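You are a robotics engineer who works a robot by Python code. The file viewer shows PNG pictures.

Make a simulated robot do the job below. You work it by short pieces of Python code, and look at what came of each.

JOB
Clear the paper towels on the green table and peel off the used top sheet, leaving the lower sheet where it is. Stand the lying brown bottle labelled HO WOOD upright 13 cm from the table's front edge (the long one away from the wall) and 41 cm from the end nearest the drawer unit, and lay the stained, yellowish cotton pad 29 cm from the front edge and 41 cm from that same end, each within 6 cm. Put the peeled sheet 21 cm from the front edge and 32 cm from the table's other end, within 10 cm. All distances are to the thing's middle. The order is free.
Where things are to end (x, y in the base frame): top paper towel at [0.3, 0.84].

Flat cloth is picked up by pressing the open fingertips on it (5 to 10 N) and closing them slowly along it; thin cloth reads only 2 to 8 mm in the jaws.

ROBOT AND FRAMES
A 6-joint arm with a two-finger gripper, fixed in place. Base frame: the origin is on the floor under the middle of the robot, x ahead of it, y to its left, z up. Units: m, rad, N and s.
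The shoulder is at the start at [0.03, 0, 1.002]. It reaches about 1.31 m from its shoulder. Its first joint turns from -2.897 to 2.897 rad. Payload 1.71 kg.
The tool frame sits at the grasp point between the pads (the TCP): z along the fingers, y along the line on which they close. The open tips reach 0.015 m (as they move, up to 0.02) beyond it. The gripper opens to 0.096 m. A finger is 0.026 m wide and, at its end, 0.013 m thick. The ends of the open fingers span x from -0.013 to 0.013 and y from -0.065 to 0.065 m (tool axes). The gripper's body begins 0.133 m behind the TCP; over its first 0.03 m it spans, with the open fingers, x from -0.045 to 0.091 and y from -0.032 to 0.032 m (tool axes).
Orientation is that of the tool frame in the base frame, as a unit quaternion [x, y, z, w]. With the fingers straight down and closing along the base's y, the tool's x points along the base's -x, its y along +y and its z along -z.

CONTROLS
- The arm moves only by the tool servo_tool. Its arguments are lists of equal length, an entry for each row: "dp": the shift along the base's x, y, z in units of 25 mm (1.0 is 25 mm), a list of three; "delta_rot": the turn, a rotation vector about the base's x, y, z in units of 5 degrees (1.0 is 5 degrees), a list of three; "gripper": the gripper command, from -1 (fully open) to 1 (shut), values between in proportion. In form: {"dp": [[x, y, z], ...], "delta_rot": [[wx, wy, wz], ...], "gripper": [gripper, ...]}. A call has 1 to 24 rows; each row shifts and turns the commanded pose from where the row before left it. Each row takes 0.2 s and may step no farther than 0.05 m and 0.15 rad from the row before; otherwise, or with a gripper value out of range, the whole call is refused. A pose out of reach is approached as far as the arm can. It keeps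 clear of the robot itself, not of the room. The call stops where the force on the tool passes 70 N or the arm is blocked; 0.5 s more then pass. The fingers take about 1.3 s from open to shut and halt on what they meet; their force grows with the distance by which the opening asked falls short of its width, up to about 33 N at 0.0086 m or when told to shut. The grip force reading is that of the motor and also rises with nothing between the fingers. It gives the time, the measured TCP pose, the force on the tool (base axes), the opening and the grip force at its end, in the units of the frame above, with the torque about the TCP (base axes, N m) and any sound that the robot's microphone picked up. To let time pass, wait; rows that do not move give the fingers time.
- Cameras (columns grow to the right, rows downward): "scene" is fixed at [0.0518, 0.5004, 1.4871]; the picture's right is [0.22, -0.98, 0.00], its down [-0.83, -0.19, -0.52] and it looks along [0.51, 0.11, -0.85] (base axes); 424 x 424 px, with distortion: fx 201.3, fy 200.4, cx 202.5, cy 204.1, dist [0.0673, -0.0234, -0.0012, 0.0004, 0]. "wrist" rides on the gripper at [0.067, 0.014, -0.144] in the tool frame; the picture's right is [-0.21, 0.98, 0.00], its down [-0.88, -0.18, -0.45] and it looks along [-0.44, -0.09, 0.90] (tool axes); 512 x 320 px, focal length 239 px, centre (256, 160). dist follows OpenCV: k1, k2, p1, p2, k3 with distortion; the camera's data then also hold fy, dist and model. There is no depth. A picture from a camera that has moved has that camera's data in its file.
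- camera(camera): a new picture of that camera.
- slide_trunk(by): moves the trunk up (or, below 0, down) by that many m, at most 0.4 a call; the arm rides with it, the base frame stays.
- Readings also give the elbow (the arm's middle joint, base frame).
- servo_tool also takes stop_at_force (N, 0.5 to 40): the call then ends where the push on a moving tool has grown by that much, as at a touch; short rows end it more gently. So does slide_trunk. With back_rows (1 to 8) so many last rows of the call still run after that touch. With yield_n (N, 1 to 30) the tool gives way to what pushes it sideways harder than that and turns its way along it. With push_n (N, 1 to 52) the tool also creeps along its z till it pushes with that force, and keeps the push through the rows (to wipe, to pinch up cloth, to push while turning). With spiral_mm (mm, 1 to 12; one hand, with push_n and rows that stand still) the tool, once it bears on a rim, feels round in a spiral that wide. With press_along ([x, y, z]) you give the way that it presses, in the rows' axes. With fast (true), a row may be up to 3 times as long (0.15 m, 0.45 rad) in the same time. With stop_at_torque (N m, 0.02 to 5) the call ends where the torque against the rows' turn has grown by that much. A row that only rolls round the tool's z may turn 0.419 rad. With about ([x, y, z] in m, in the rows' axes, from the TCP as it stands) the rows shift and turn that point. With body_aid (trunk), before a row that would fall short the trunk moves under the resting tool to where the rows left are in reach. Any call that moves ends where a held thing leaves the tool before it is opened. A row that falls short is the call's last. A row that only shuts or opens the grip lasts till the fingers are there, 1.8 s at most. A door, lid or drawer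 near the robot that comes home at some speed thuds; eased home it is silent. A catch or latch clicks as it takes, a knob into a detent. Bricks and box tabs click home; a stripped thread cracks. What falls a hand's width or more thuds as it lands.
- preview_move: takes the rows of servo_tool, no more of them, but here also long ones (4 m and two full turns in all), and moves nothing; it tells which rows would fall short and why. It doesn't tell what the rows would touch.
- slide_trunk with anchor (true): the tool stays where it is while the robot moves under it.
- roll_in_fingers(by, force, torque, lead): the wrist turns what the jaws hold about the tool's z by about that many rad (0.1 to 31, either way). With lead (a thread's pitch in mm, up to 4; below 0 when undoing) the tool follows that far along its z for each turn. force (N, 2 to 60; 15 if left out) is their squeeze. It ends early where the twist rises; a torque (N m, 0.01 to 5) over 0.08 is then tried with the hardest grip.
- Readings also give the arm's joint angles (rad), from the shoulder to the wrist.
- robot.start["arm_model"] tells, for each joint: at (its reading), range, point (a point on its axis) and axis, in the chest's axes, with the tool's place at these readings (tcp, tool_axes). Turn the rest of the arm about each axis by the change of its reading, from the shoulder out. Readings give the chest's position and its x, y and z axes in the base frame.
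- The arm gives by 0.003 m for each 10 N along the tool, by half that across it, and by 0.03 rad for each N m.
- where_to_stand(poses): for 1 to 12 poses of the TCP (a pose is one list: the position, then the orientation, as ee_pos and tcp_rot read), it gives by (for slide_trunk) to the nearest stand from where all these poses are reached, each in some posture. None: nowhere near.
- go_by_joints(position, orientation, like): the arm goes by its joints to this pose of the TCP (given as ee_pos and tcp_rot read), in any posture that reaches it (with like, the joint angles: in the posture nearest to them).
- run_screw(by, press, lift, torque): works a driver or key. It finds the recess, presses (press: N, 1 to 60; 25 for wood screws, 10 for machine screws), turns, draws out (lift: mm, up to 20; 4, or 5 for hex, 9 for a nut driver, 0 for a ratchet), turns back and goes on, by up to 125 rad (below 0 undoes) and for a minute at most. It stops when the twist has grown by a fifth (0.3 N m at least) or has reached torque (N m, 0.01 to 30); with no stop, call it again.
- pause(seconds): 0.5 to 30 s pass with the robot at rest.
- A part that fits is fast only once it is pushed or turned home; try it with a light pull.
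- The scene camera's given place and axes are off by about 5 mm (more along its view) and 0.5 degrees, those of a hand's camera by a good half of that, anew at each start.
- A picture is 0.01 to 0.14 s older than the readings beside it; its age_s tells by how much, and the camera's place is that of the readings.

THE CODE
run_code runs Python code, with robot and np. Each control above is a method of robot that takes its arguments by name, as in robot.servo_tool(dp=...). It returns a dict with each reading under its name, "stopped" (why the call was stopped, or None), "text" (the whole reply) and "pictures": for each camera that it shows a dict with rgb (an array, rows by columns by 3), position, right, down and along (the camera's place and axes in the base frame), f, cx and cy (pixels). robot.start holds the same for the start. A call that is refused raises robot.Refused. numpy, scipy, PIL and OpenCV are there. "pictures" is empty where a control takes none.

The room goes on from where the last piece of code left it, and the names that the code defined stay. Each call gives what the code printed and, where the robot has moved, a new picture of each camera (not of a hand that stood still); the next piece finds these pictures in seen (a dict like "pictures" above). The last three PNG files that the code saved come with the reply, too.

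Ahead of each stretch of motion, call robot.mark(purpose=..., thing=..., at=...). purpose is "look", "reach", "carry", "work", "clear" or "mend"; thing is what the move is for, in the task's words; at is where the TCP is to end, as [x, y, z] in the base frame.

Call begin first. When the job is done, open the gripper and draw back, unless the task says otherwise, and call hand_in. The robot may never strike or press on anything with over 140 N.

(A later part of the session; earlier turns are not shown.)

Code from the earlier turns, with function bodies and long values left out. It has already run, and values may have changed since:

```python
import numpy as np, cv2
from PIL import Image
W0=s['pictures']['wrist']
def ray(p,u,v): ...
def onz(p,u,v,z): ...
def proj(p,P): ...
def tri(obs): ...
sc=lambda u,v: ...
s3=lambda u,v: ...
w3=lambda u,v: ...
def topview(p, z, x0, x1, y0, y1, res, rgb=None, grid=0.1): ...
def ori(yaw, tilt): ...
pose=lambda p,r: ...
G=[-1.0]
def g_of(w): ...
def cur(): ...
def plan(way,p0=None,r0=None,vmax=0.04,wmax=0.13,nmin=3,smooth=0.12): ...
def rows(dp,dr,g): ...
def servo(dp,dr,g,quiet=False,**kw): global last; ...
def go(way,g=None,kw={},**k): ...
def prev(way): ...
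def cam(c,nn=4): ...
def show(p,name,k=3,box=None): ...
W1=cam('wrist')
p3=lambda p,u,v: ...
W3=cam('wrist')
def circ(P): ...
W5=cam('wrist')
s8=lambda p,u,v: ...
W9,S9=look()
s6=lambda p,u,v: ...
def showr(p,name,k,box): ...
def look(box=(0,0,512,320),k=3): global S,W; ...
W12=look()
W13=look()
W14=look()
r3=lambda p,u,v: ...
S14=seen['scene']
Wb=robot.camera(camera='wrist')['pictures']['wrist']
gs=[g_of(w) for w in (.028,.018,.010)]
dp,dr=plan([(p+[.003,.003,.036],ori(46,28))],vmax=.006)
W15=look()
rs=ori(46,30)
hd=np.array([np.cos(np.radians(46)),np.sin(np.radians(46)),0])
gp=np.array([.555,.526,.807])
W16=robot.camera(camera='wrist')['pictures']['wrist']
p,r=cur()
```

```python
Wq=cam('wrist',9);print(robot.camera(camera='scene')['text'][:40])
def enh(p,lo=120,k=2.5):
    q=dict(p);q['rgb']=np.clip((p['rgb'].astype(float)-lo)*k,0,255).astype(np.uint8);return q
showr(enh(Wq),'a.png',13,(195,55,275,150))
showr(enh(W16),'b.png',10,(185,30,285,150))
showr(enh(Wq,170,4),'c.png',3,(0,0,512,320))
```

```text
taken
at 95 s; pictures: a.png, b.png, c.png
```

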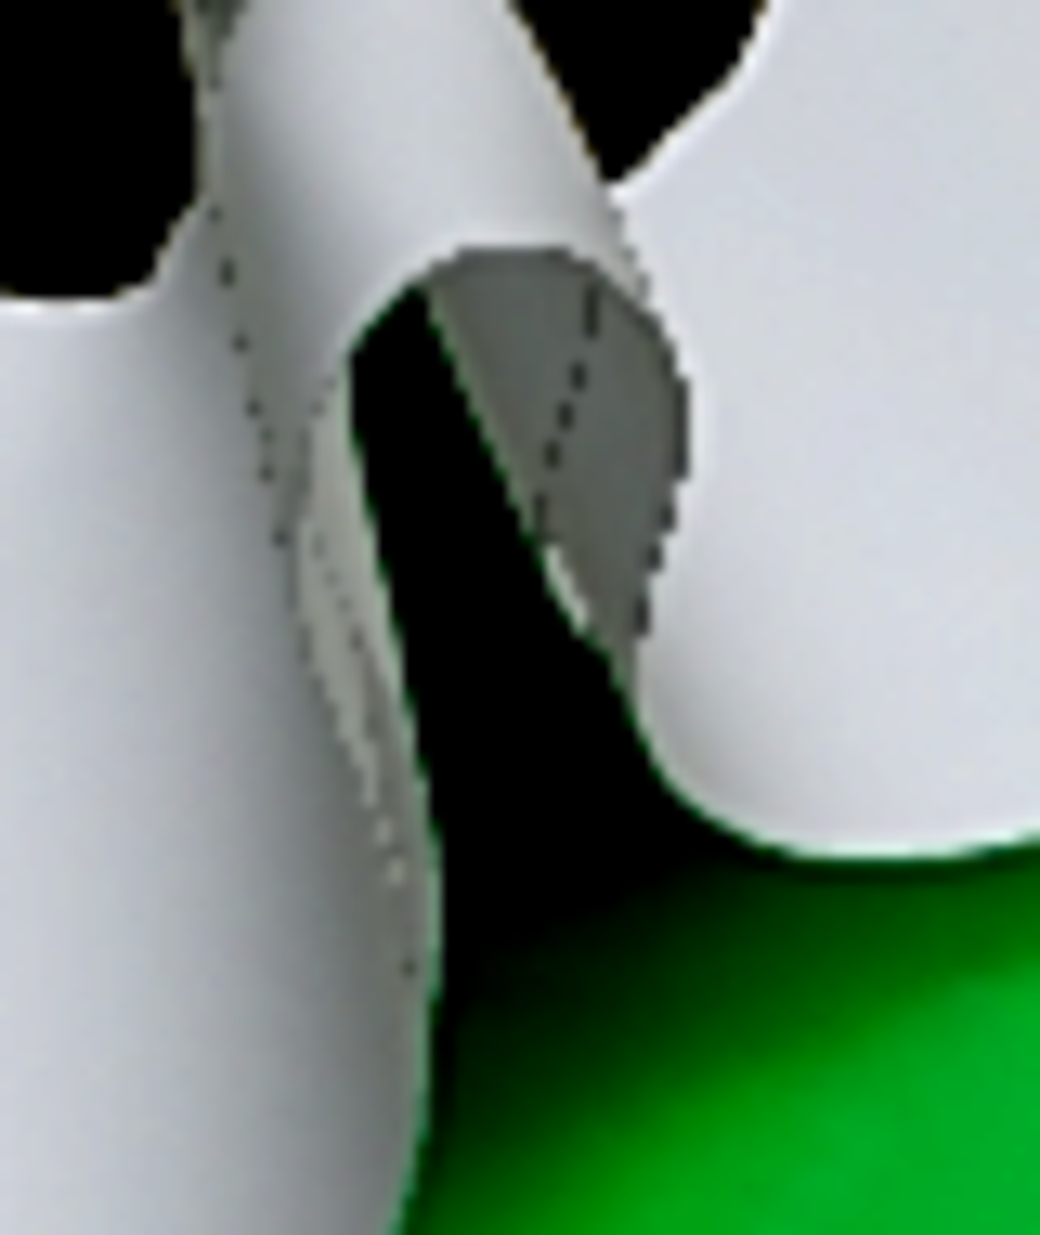

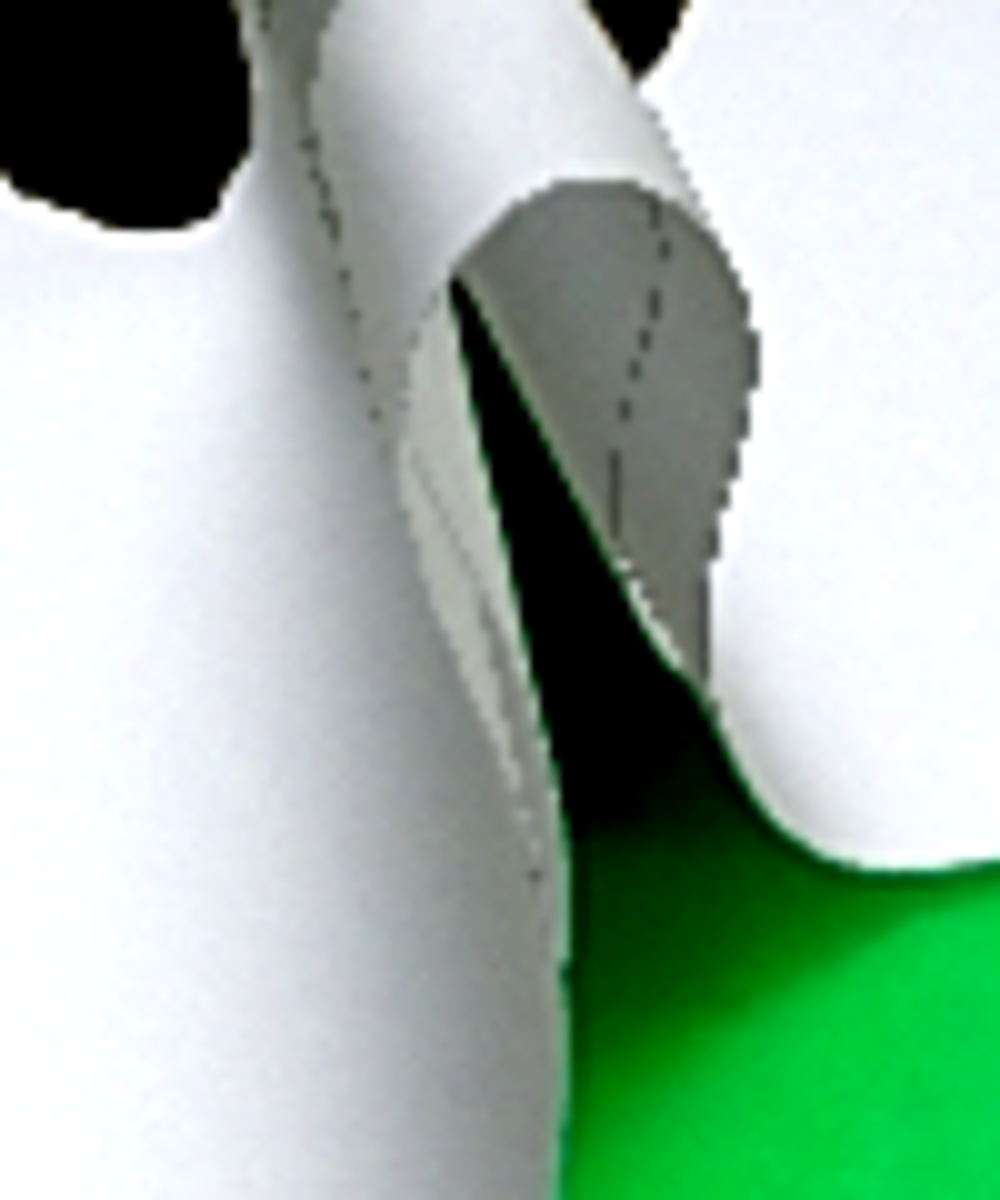

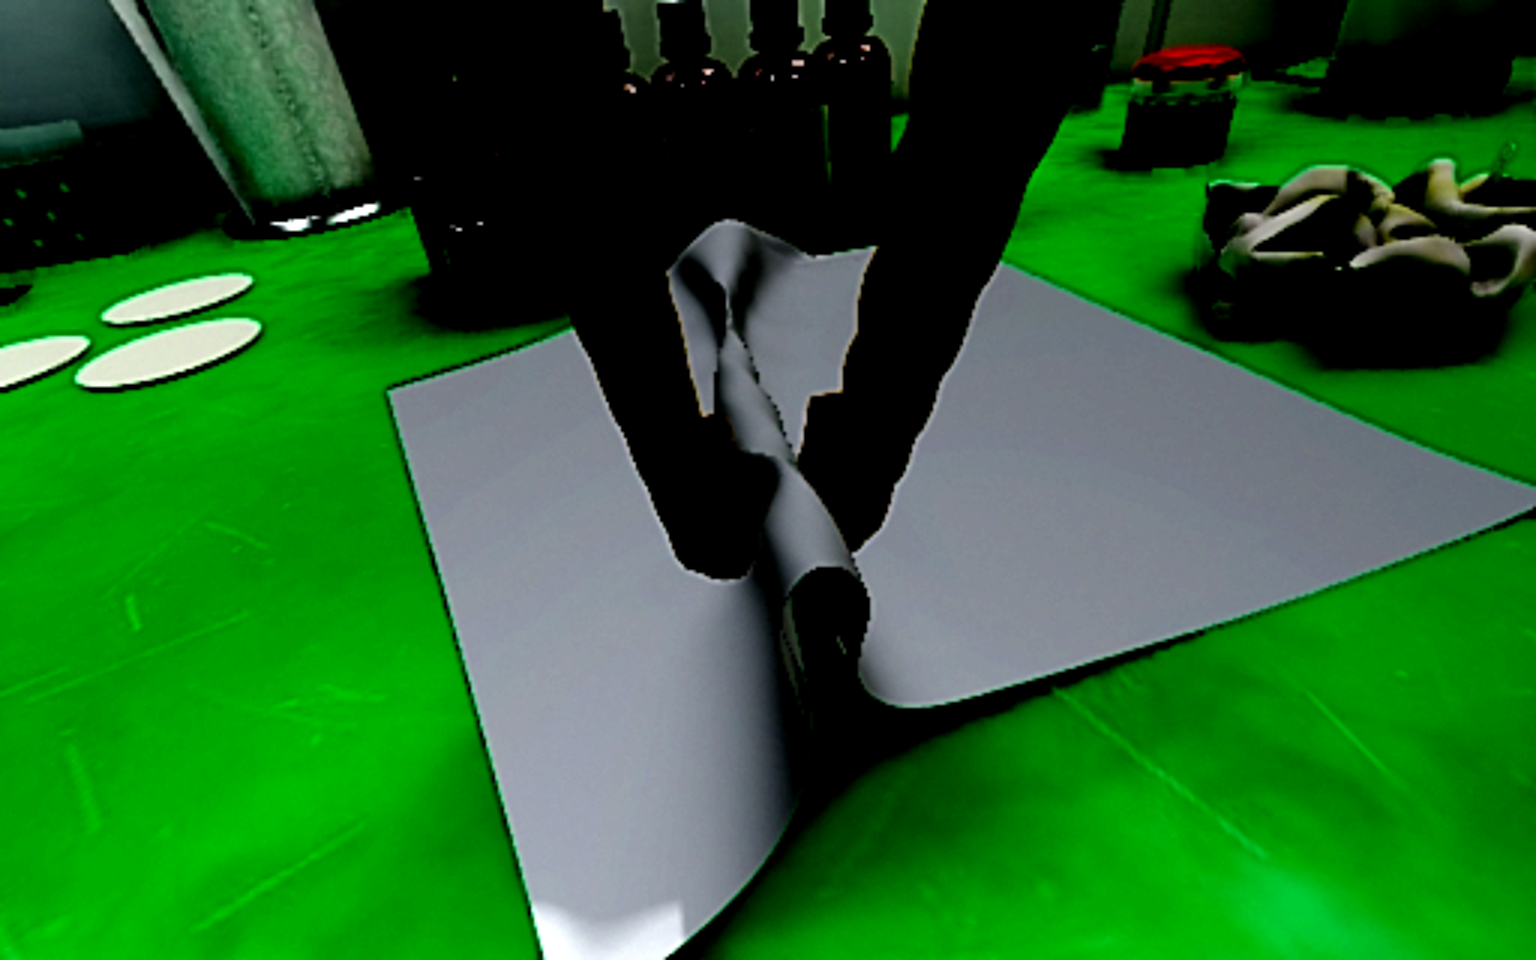

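```python
def edge_pts(p,A,B,z=.7815,step=.006,half=.012):
    A=np.array(A);B=np.array(B);L=np.linalg.norm(B-A);d=(B-A)/L;m=np.array([d[1],-d[0]]) # outward for CCW order
    im=p['rgb'].astype(np.float32);out=[]
    for t in np.arange(0.003,L,step):
        o=np.arange(-half,half,.0002);P=A+t*d+o[:,None]*m
        uv=proj(p,np.c_[P,np.full(len(o),z)]).astype(np.float32)
        if uv.min()<1 or uv[:,0].max()>im.shape[1]-2 or uv[:,1].max()>im.shape[0]-2: continue
        c=cv2.remap(im,uv[None,:,0],uv[None,:,1],cv2.INTER_LINEAR)[0]
        a=c[:10].mean(0);b=c[-10:].mean(0)
        if a.min()<170 or abs(a[0]-a[2])>20 or b[1]-b[0]<50: continue
        th=(a[0]+b[0])/2;i=np.argmax(c[:,0]<th);out.append((t,o[i]))
    return np.array(out)
cFL=[.4282,.5183];cFR=[.6931,.353];cBL=[.5602,.7469];cBR=[.835,.600]
from PIL import ImageDraw
img=Image.new('RGB',(1300,1040),'white');dr_=ImageDraw.Draw(img)
for j,(nm,A,B) in enumerate([('front',cFL,cFR),('right',cFR,cBR),('back',cBR,cBL),('left',cBL,cFL)]):
    d=np.array(B)-A;base=np.degrees(np.arctan2(d[1],d[0]));dr_.text((5,j*260+5),nm,fill='black');dr_.line((0,j*260+130,1300,j*260+130),fill='gray')
    for pn,p,col in (('W0',W0,'red'),('W1',W1,'blue'),('W3',W3,'green'),('W5',W5,'orange')):
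        E=edge_pts(p,A,B)
        if len(E)<4: continue
        k=np.polyfit(E[:,0],E[:,1],1)
        print(nm,pn,'len %.3f'%np.linalg.norm(d),'t %.3f-%.3f'%(E[0,0],E[-1,0]),'ang %.2f'%((base-np.degrees(k[0]))%90))
        for t,o in E: dr_.ellipse((t*4000-3,j*260+130-o*12000-3,t*4000+3,j*260+130-o*12000+3),fill=col)
img.save('a.png')
show(enh(W1,170,4),'b.png',3)
show(enh(W9,170,4),'c.png',3)
```

```text
front W0 len 0.312 t 0.003-0.309 ang 58.22
front W1 len 0.312 t 0.267-0.309 ang 56.17
right W0 len 0.285 t 0.003-0.261 ang 60.43
right W1 len 0.285 t 0.003-0.261 ang 60.29
right W3 len 0.285 t 0.009-0.195 ang 60.18
right W5 len 0.285 t 0.123-0.255 ang 59.89
back W0 len 0.312 t 0.015-0.219 ang 62.56
back W1 len 0.312 t 0.021-0.309 ang 62.01
back W3 len 0.312 t 0.153-0.249 ang 62.02
back W5 len 0.312 t 0.105-0.309 ang 62.13
left W0 len 0.264 t 0.087-0.261 ang 60.36
left W1 len 0.264 t 0.003-0.195 ang 60.77
left W5 len 0.264 t 0.003-0.105 ang 60.53
at 95 s; pictures: a.png, b.png, c.png
```

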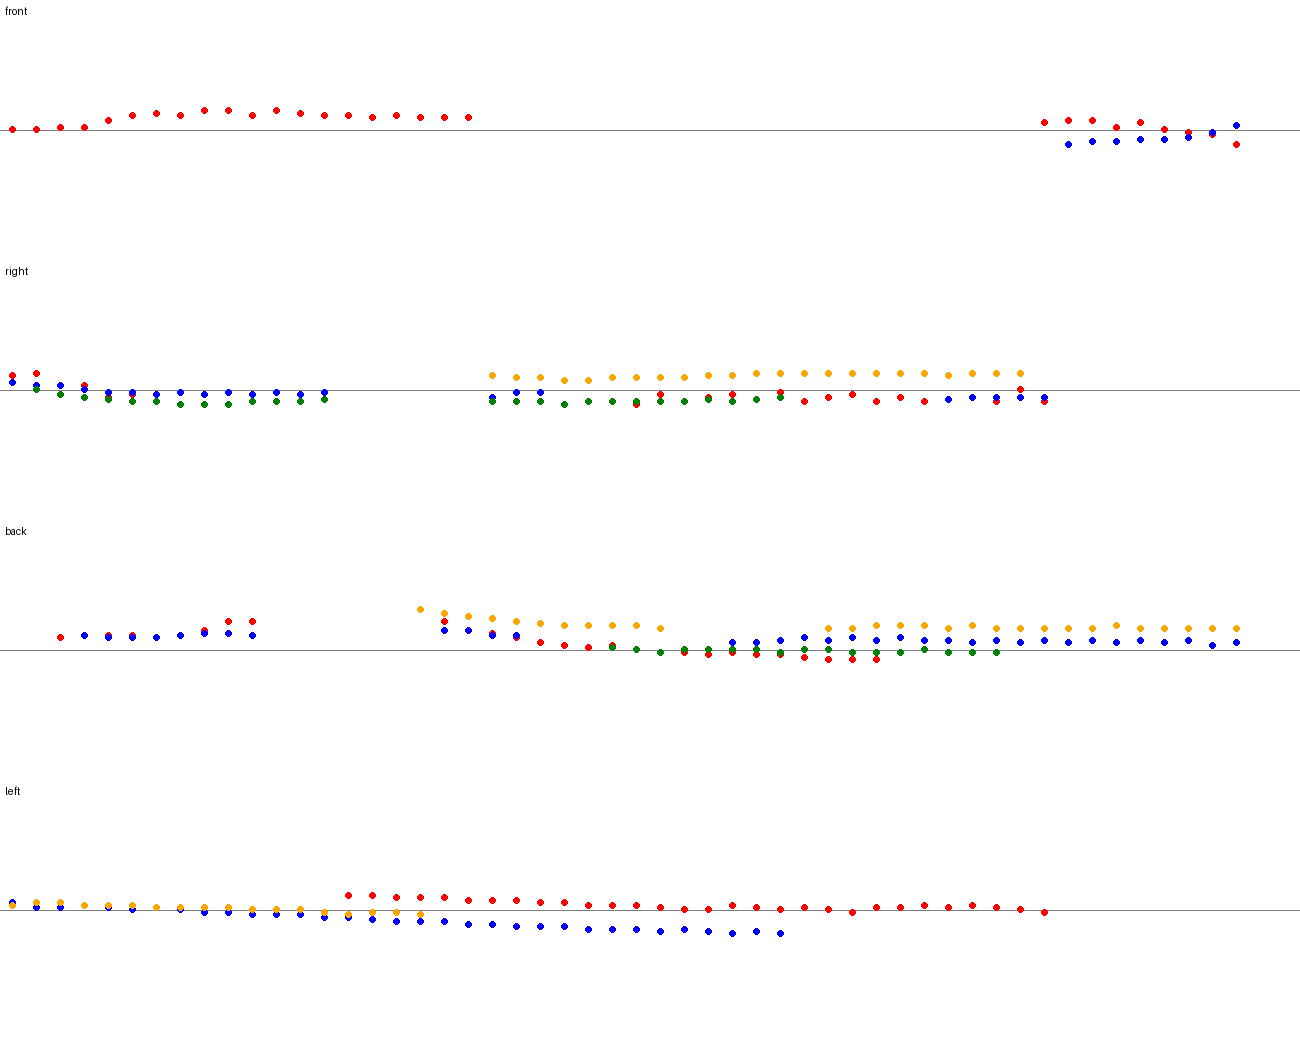

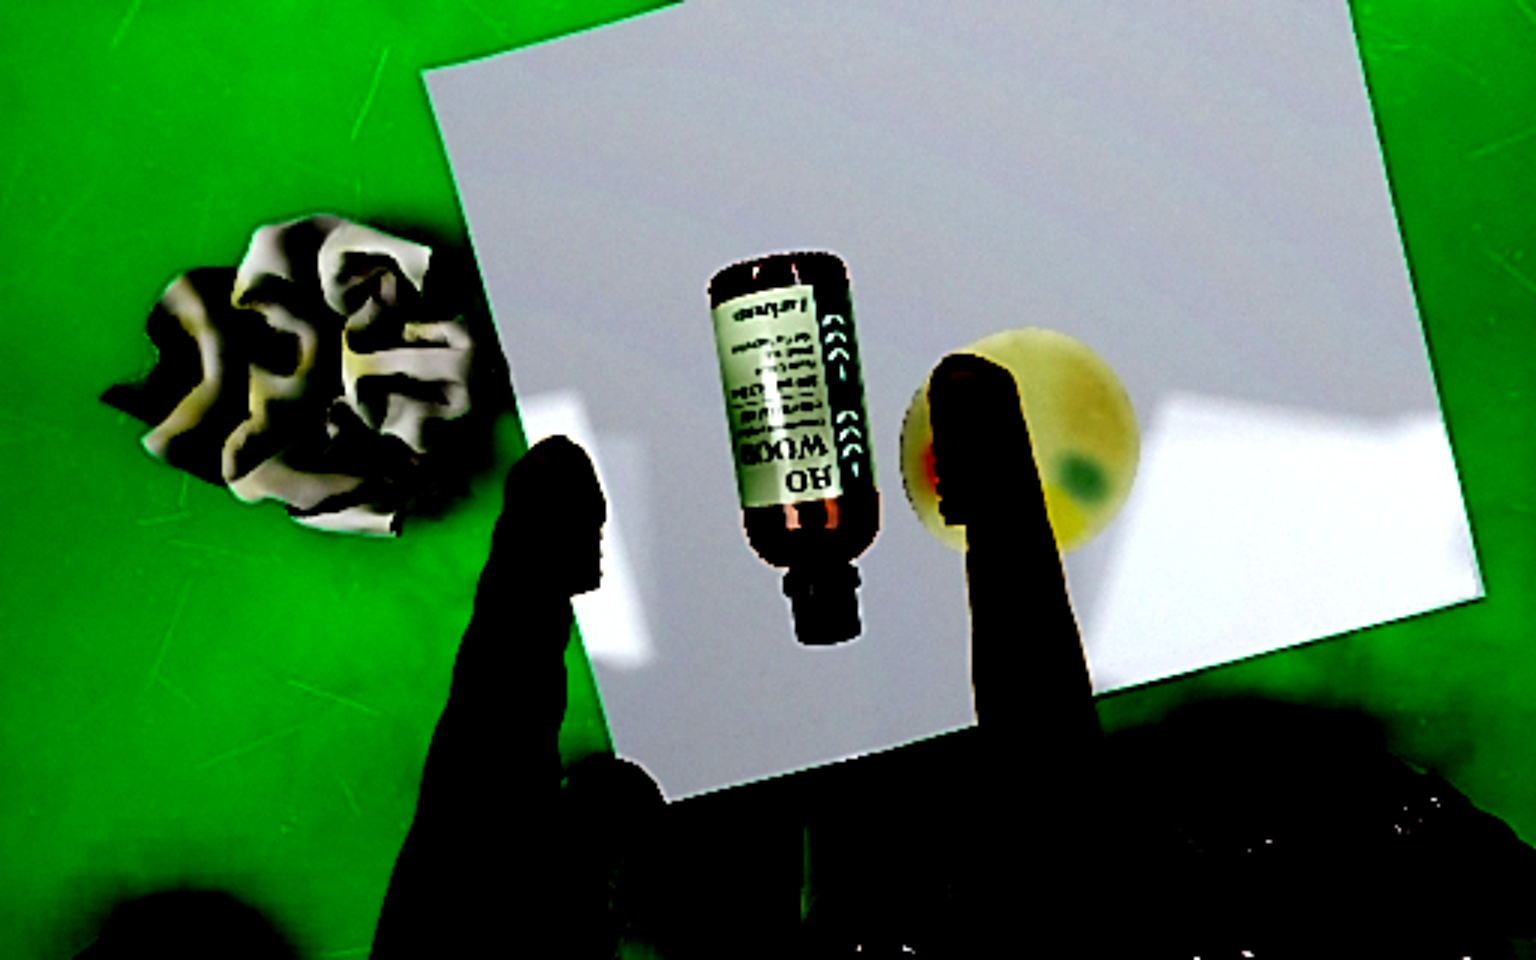

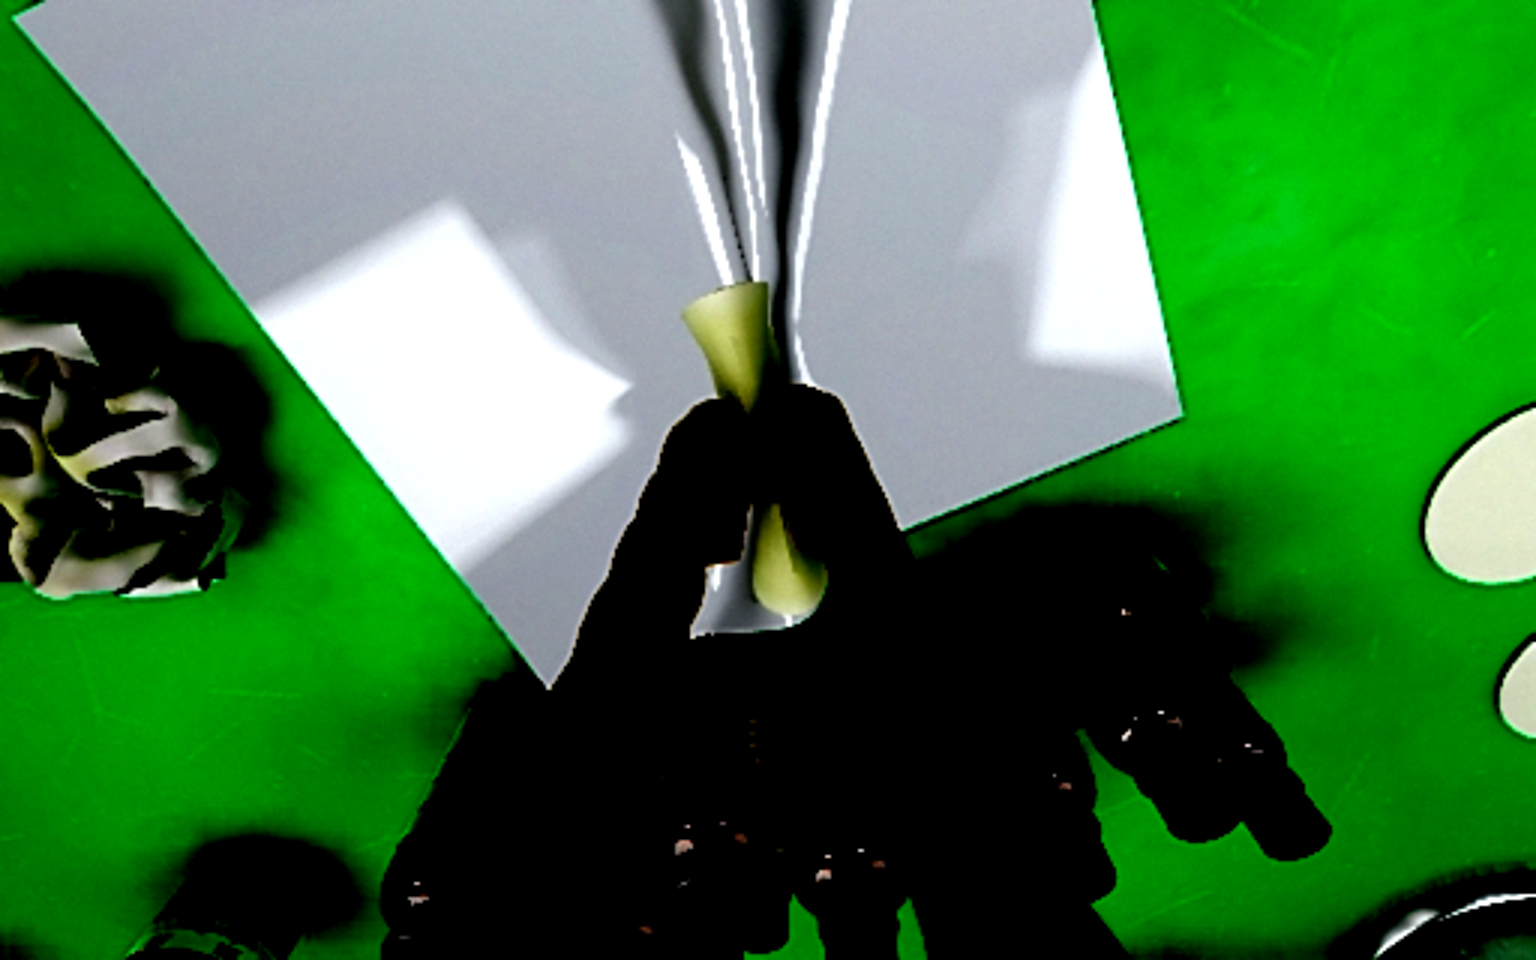

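```python
A=onz(W16,214,81.5,.800);B=onz(W16,222.5,93.5,.7992);print(A,B,(B-A)@hd,np.linalg.norm(B-A))
A=onz(Wq,275-635/13-.5,150-680/13-.5,.800);B=onz(Wq,275-548/13-.5,150-540/13-.5,.7992);print(A,B,(B-A)@hd,np.linalg.norm(B-A))
E=np.array([onz(*r3(Wq,*uv),.782) for uv in [(905,709),(1000,691),(1100,663),(1200,632),(1300,599),(1400,565),(1500,525),(1535,510)]]);print(E)
print('BL',onz(*r3(Wq,386,390),.782))
showr(enh(W15,170,4),'a.png',6,(10,40,260,160))
showr(enh(W12,120,2.5),'b.png',6,(20,80,270,180))
Image.fromarray(topview(enh(Wq,150,3),0.782,0.45,0.72,0.32,0.6,0.00028,None,0.02)).save('c.png')
```

```text
[0.5223 0.4778 0.8   ] [0.5273 0.4853 0.7992] 0.008827669642056467 0.00901788791872639
[0.5167 0.4753 0.8   ] [0.5222 0.483  0.7992] 0.009379726396667419 0.009502330646305313
[[0.5253 0.4699 0.782 ]
 [0.5391 0.4556 0.782 ]
 [0.5562 0.441  0.782 ]
 [0.575  0.4258 0.782 ]
 [0.5956 0.4098 0.782 ]
 [0.6178 0.3928 0.782 ]
 [0.6443 0.3744 0.782 ]
 [0.6546 0.3676 0.782 ]]
BL [0.5586 0.724  0.782 ]
at 95 s; pictures: a.png, b.png, c.png
```

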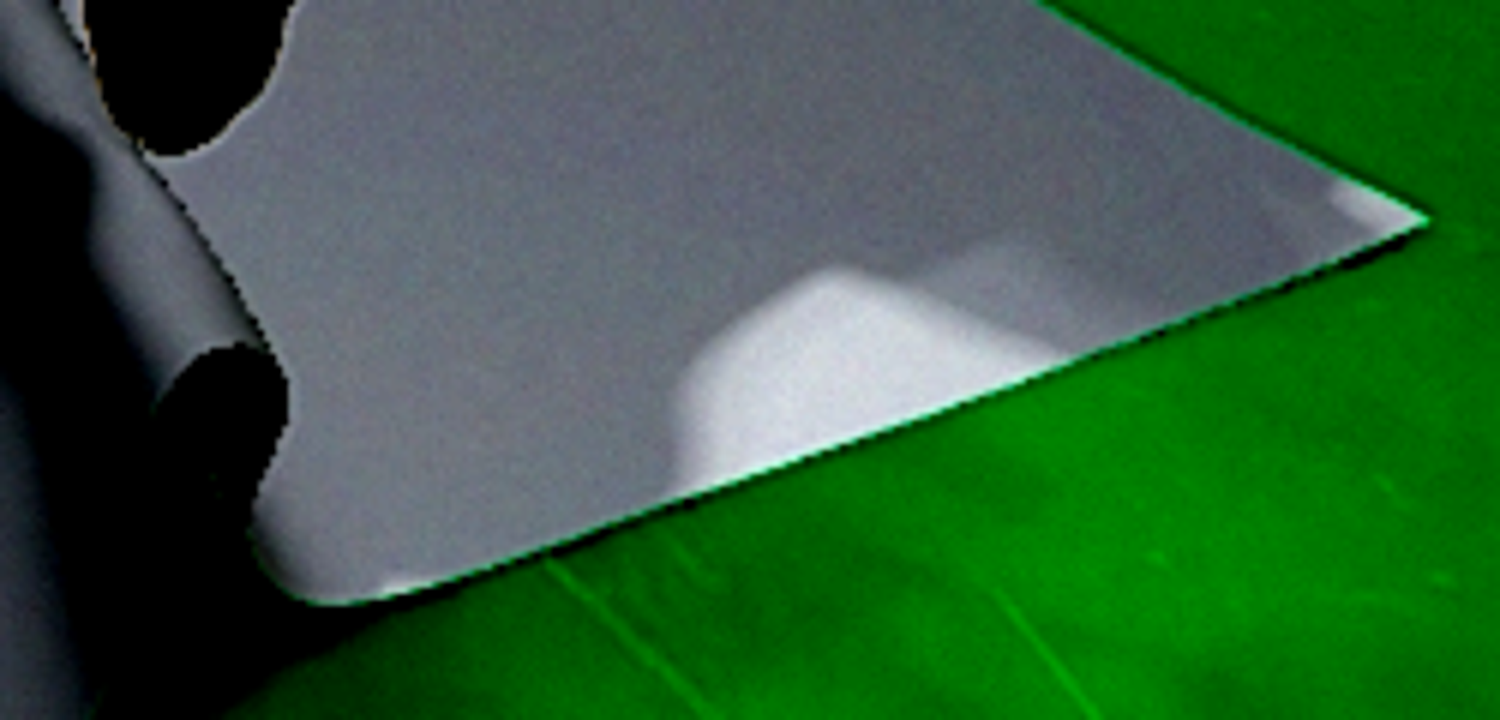

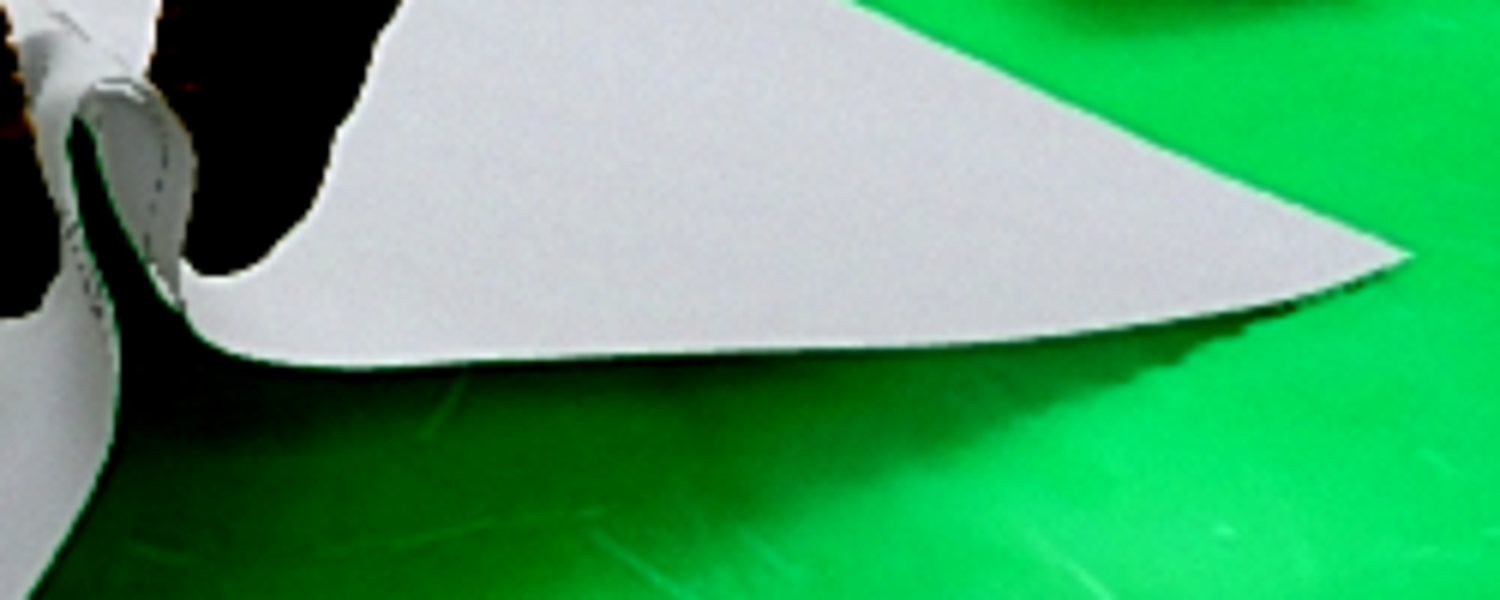

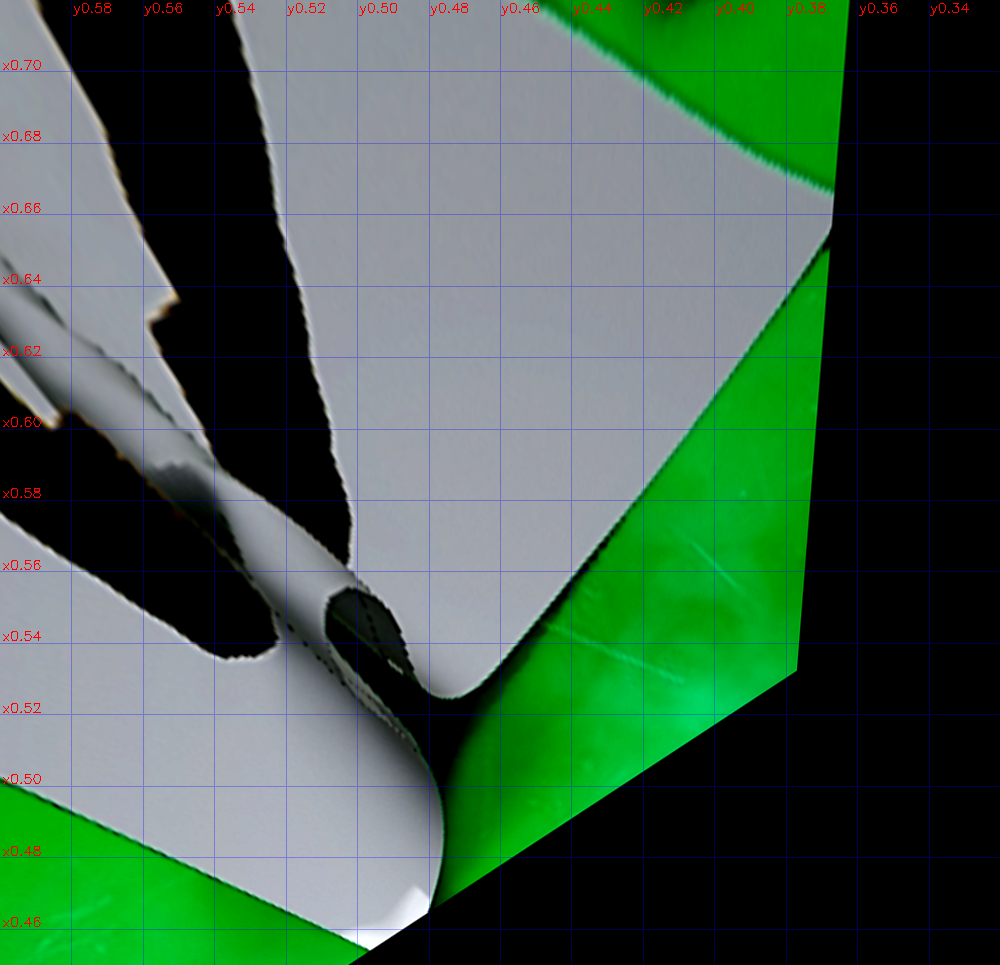

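```python
rs=ori(53.8,30)
gp=np.array([.616,.3975,.812])
p,r=cur()
robot.mark(purpose='reach',thing='used top paper towel sheet, by its overhanging front edge',at=[.616,.3975,.80])
servo(np.array([[0,0,.0005],[0,0,.001],[0,0,.003]]),np.zeros((3,3)),g_of(.038),quiet=True)
go([(p+[.004,-.006,.05],r),(gp+[-.008,.012,.04],rs),(gp,rs)],g=g_of(.038),vmax=.02)
W18=look()
```

```text
clock: 99.6
ee_pos: [0.6159, 0.3965, 0.8119]
tcp_rot: [-0.438, 0.861, 0.117, 0.231]
contact_force: [-0.2, 0.2, -0.5]
ft_torque: [-0.01, -0.01, 0.01]
grip_width: 0.0378
grasp_force: 0.1
joint angles: [-0.538, 0.515, 0.0, 2.615, 0.216, 1.08, -0.461]
elbow: [0.2447, 0.1274, 1.4333]
joints allow a turn about the tool's z of: [3.491, -2.443]
trunk travel left (down, up): [-0.169, 0.221]
chest position: [0.0157, 0.0006, 1.0031]
chest axes: [[0.9999, 0.0, -0.0157], [0.0, 1.0, -0.0001], [0.0157, 0.0001, 0.9999]]
at 100 s; pictures: scene, wrist, w.png, wz.png
```

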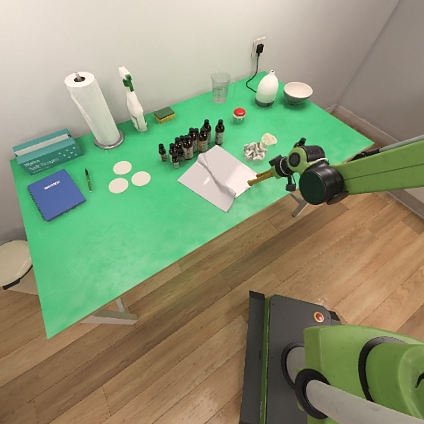

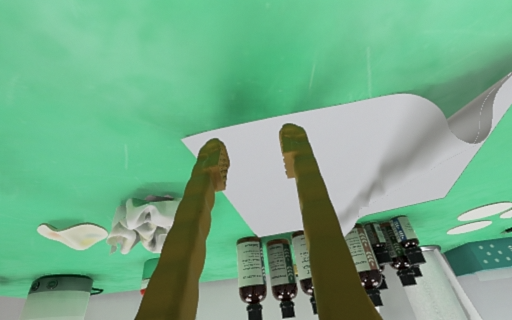

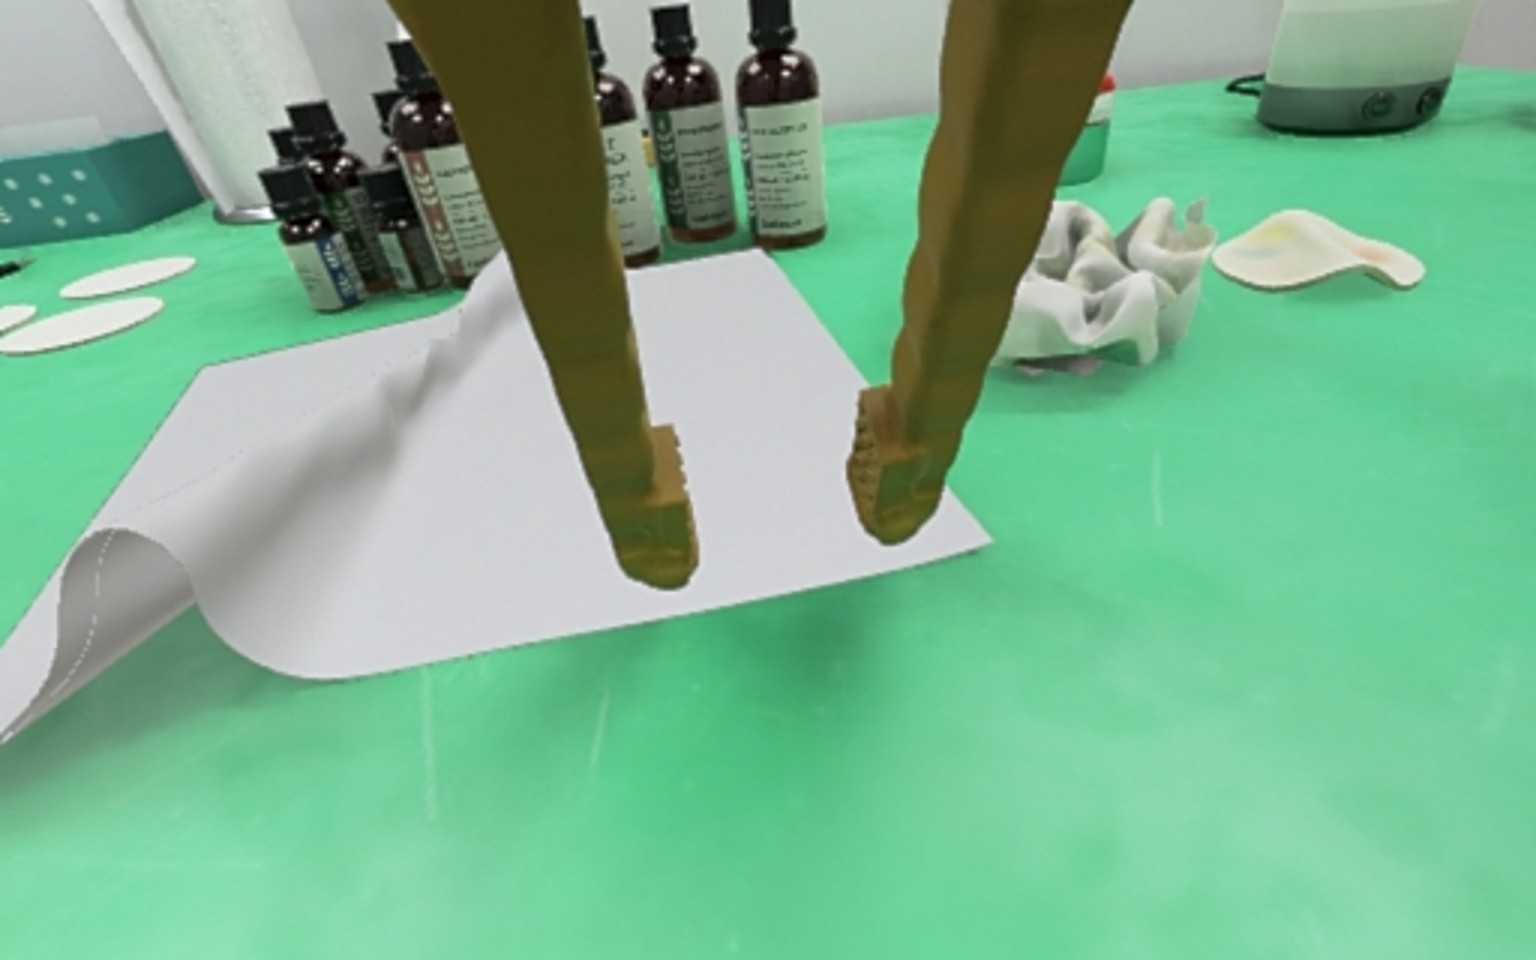

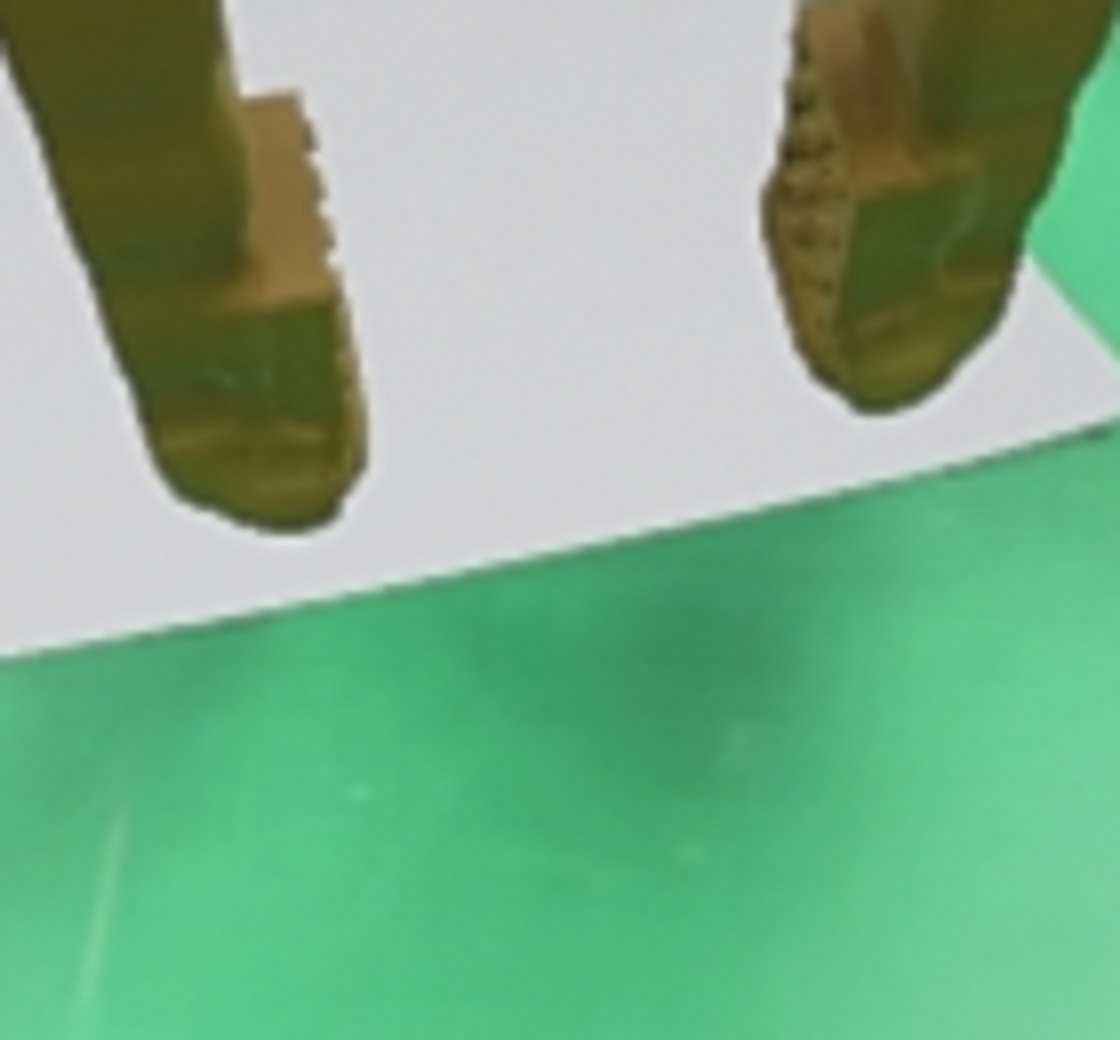

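```python
p,r=cur();h2=np.array([np.cos(np.radians(53.8)),np.sin(np.radians(53.8)),0]);l2=np.array([-h2[1],h2[0],0])
for uv in [(400,668),(561,638),(680,615),(800,590),(890,567),(993,543)]:
    X=onz(*r3(W18,*uv),.7815);print(X,'ahead %.4f left %.4f'%((X-p)@h2,(X-p)@l2))
for uv in [(670,589),(890,544)]:
    o,d=ray(*r3(W18,*uv));o=r.inv().apply(o-p);d=r.inv().apply(d)
    d2=d[[0,2]]/np.linalg.norm(d[[0,2]]);nn=np.array([d2[1],-d2[0]])
    print('support dir',nn,'dist from TCP',o[[0,2]]@nn,'y',(o+d*(0.012-o[2])/d[2])[1])
print('roll',r.apply([0,1,0]))
```

```text
[0.5433 0.4518 0.7815] ahead 0.0017 left 0.0912
[0.5733 0.4287 0.7815] ahead 0.0008 left 0.0534
[0.5962 0.4113 0.7815] ahead 0.0003 left 0.0247
[0.6204 0.3938 0.7815] ahead 0.0005 left -0.0052
[0.6404 0.3812 0.7815] ahead 0.0021 left -0.0288
[0.6634 0.3657 0.7815] ahead 0.0032 left -0.0565
support dir [0.9467 0.322 ] dist from TCP 0.016001309197949478 y 0.025047244193386095
support dir [0.9466 0.3225] dist from TCP 0.015925170667294323 y -0.02651256868975556
roll [-0.8081  0.589  -0.0009]
at 100 s; pictures: none, as the robot has not moved
```

```python
dp=[h2*.002+[0,0,-.002]]*2+[h2*.001+[0,0,-.002]]+[np.array([0,0,-.0015])]*8
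servo(np.array(dp),np.zeros((len(dp),3)),G[0],stop_at_force=3.5)
W19=seen_w=robot.camera(camera='wrist')['pictures']['wrist'];showr(W19,'wz.png',8,(165,90,325,200))
p,r=cur()
```

```text
clock: 101.5
ee_pos: [0.6196, 0.4013, 0.8017]
tcp_rot: [-0.438, 0.861, 0.117, 0.231]
contact_force: [0.2, -0.5, 0.5]
ft_torque: [-0.03, 0.02, 0.0]
grip_width: 0.0378
grasp_force: 0.1
joint angles: [-0.539, 0.539, 0.0, 2.63, 0.215, 1.08, -0.457]
elbow: [0.249, 0.1328, 1.4309]
joints allow a turn about the tool's z of: [3.491, -2.443]
trunk travel left (down, up): [-0.169, 0.221]
chest position: [0.0156, 0.0006, 1.0031]
chest axes: [[0.9999, 0.0, -0.0157], [0.0, 1.0, -0.0001], [0.0157, 0.0001, 0.9999]]
stopped in row 7: the force on the tool changed by as much as was asked; the commanded pose now lies on the row's line, as far along as the tool got
at 102 s; pictures: scene, wrist, wz.png
```

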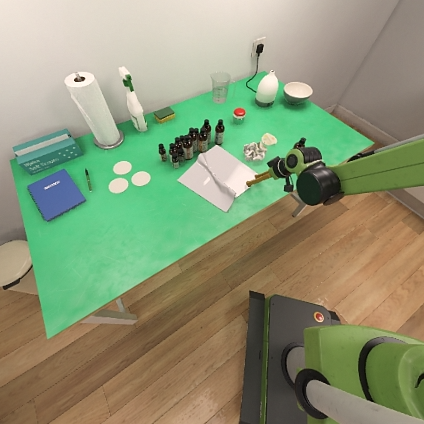

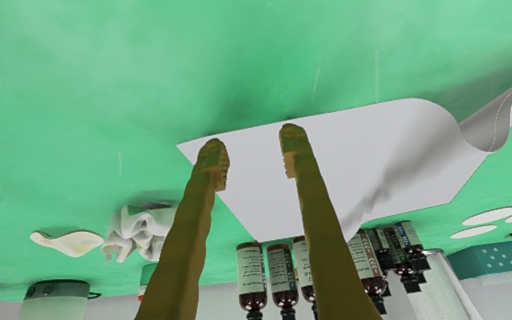

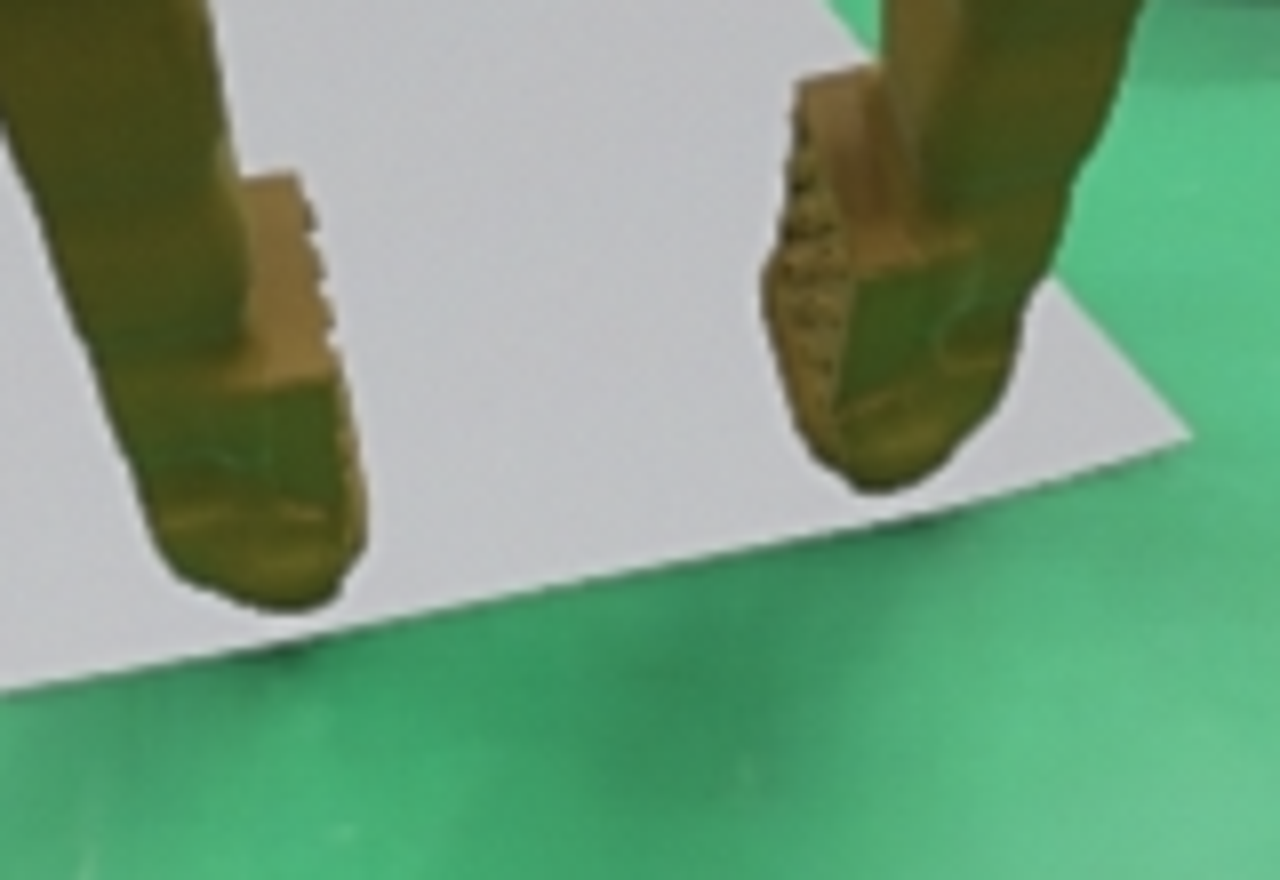

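```python
robot.mark(purpose='work',thing='used top paper towel sheet: pinch its edge and peel it up',at=[.62,.40,.86])
gs=[G[0]]*3+[g_of(w) for w in np.arange(.033,0.002,-.005)]+[1]
servo(np.zeros((len(gs),3)),np.zeros((len(gs),3)),gs,push_n=5,press_along=[0,0,-1])
W20=look()
```

```text
clock: 115.3
ee_pos: [0.6195, 0.4018, 0.8015]
tcp_rot: [-0.438, 0.86, 0.118, 0.233]
contact_force: [0.4, -0.1, 3.9]
mean force: [0.38, -0.02, 4.82]
ft_torque: [0.01, -0.02, -0.02]
grip_width: 0.0019
grasp_force: 8.4
joint angles: [-0.541, 0.539, 0.0, 2.632, 0.215, 1.075, -0.457]
elbow: [0.249, 0.1328, 1.4309]
joints allow a turn about the tool's z of: [3.491, -2.443]
trunk travel left (down, up): [-0.169, 0.221]
chest position: [0.0155, 0.0005, 1.0031]
chest axes: [[0.9999, 0.0, -0.0156], [0.0, 1.0, 0.0], [0.0156, 0.0, 0.9999]]
at 115 s; pictures: scene, wrist, w.png, wz.png
```

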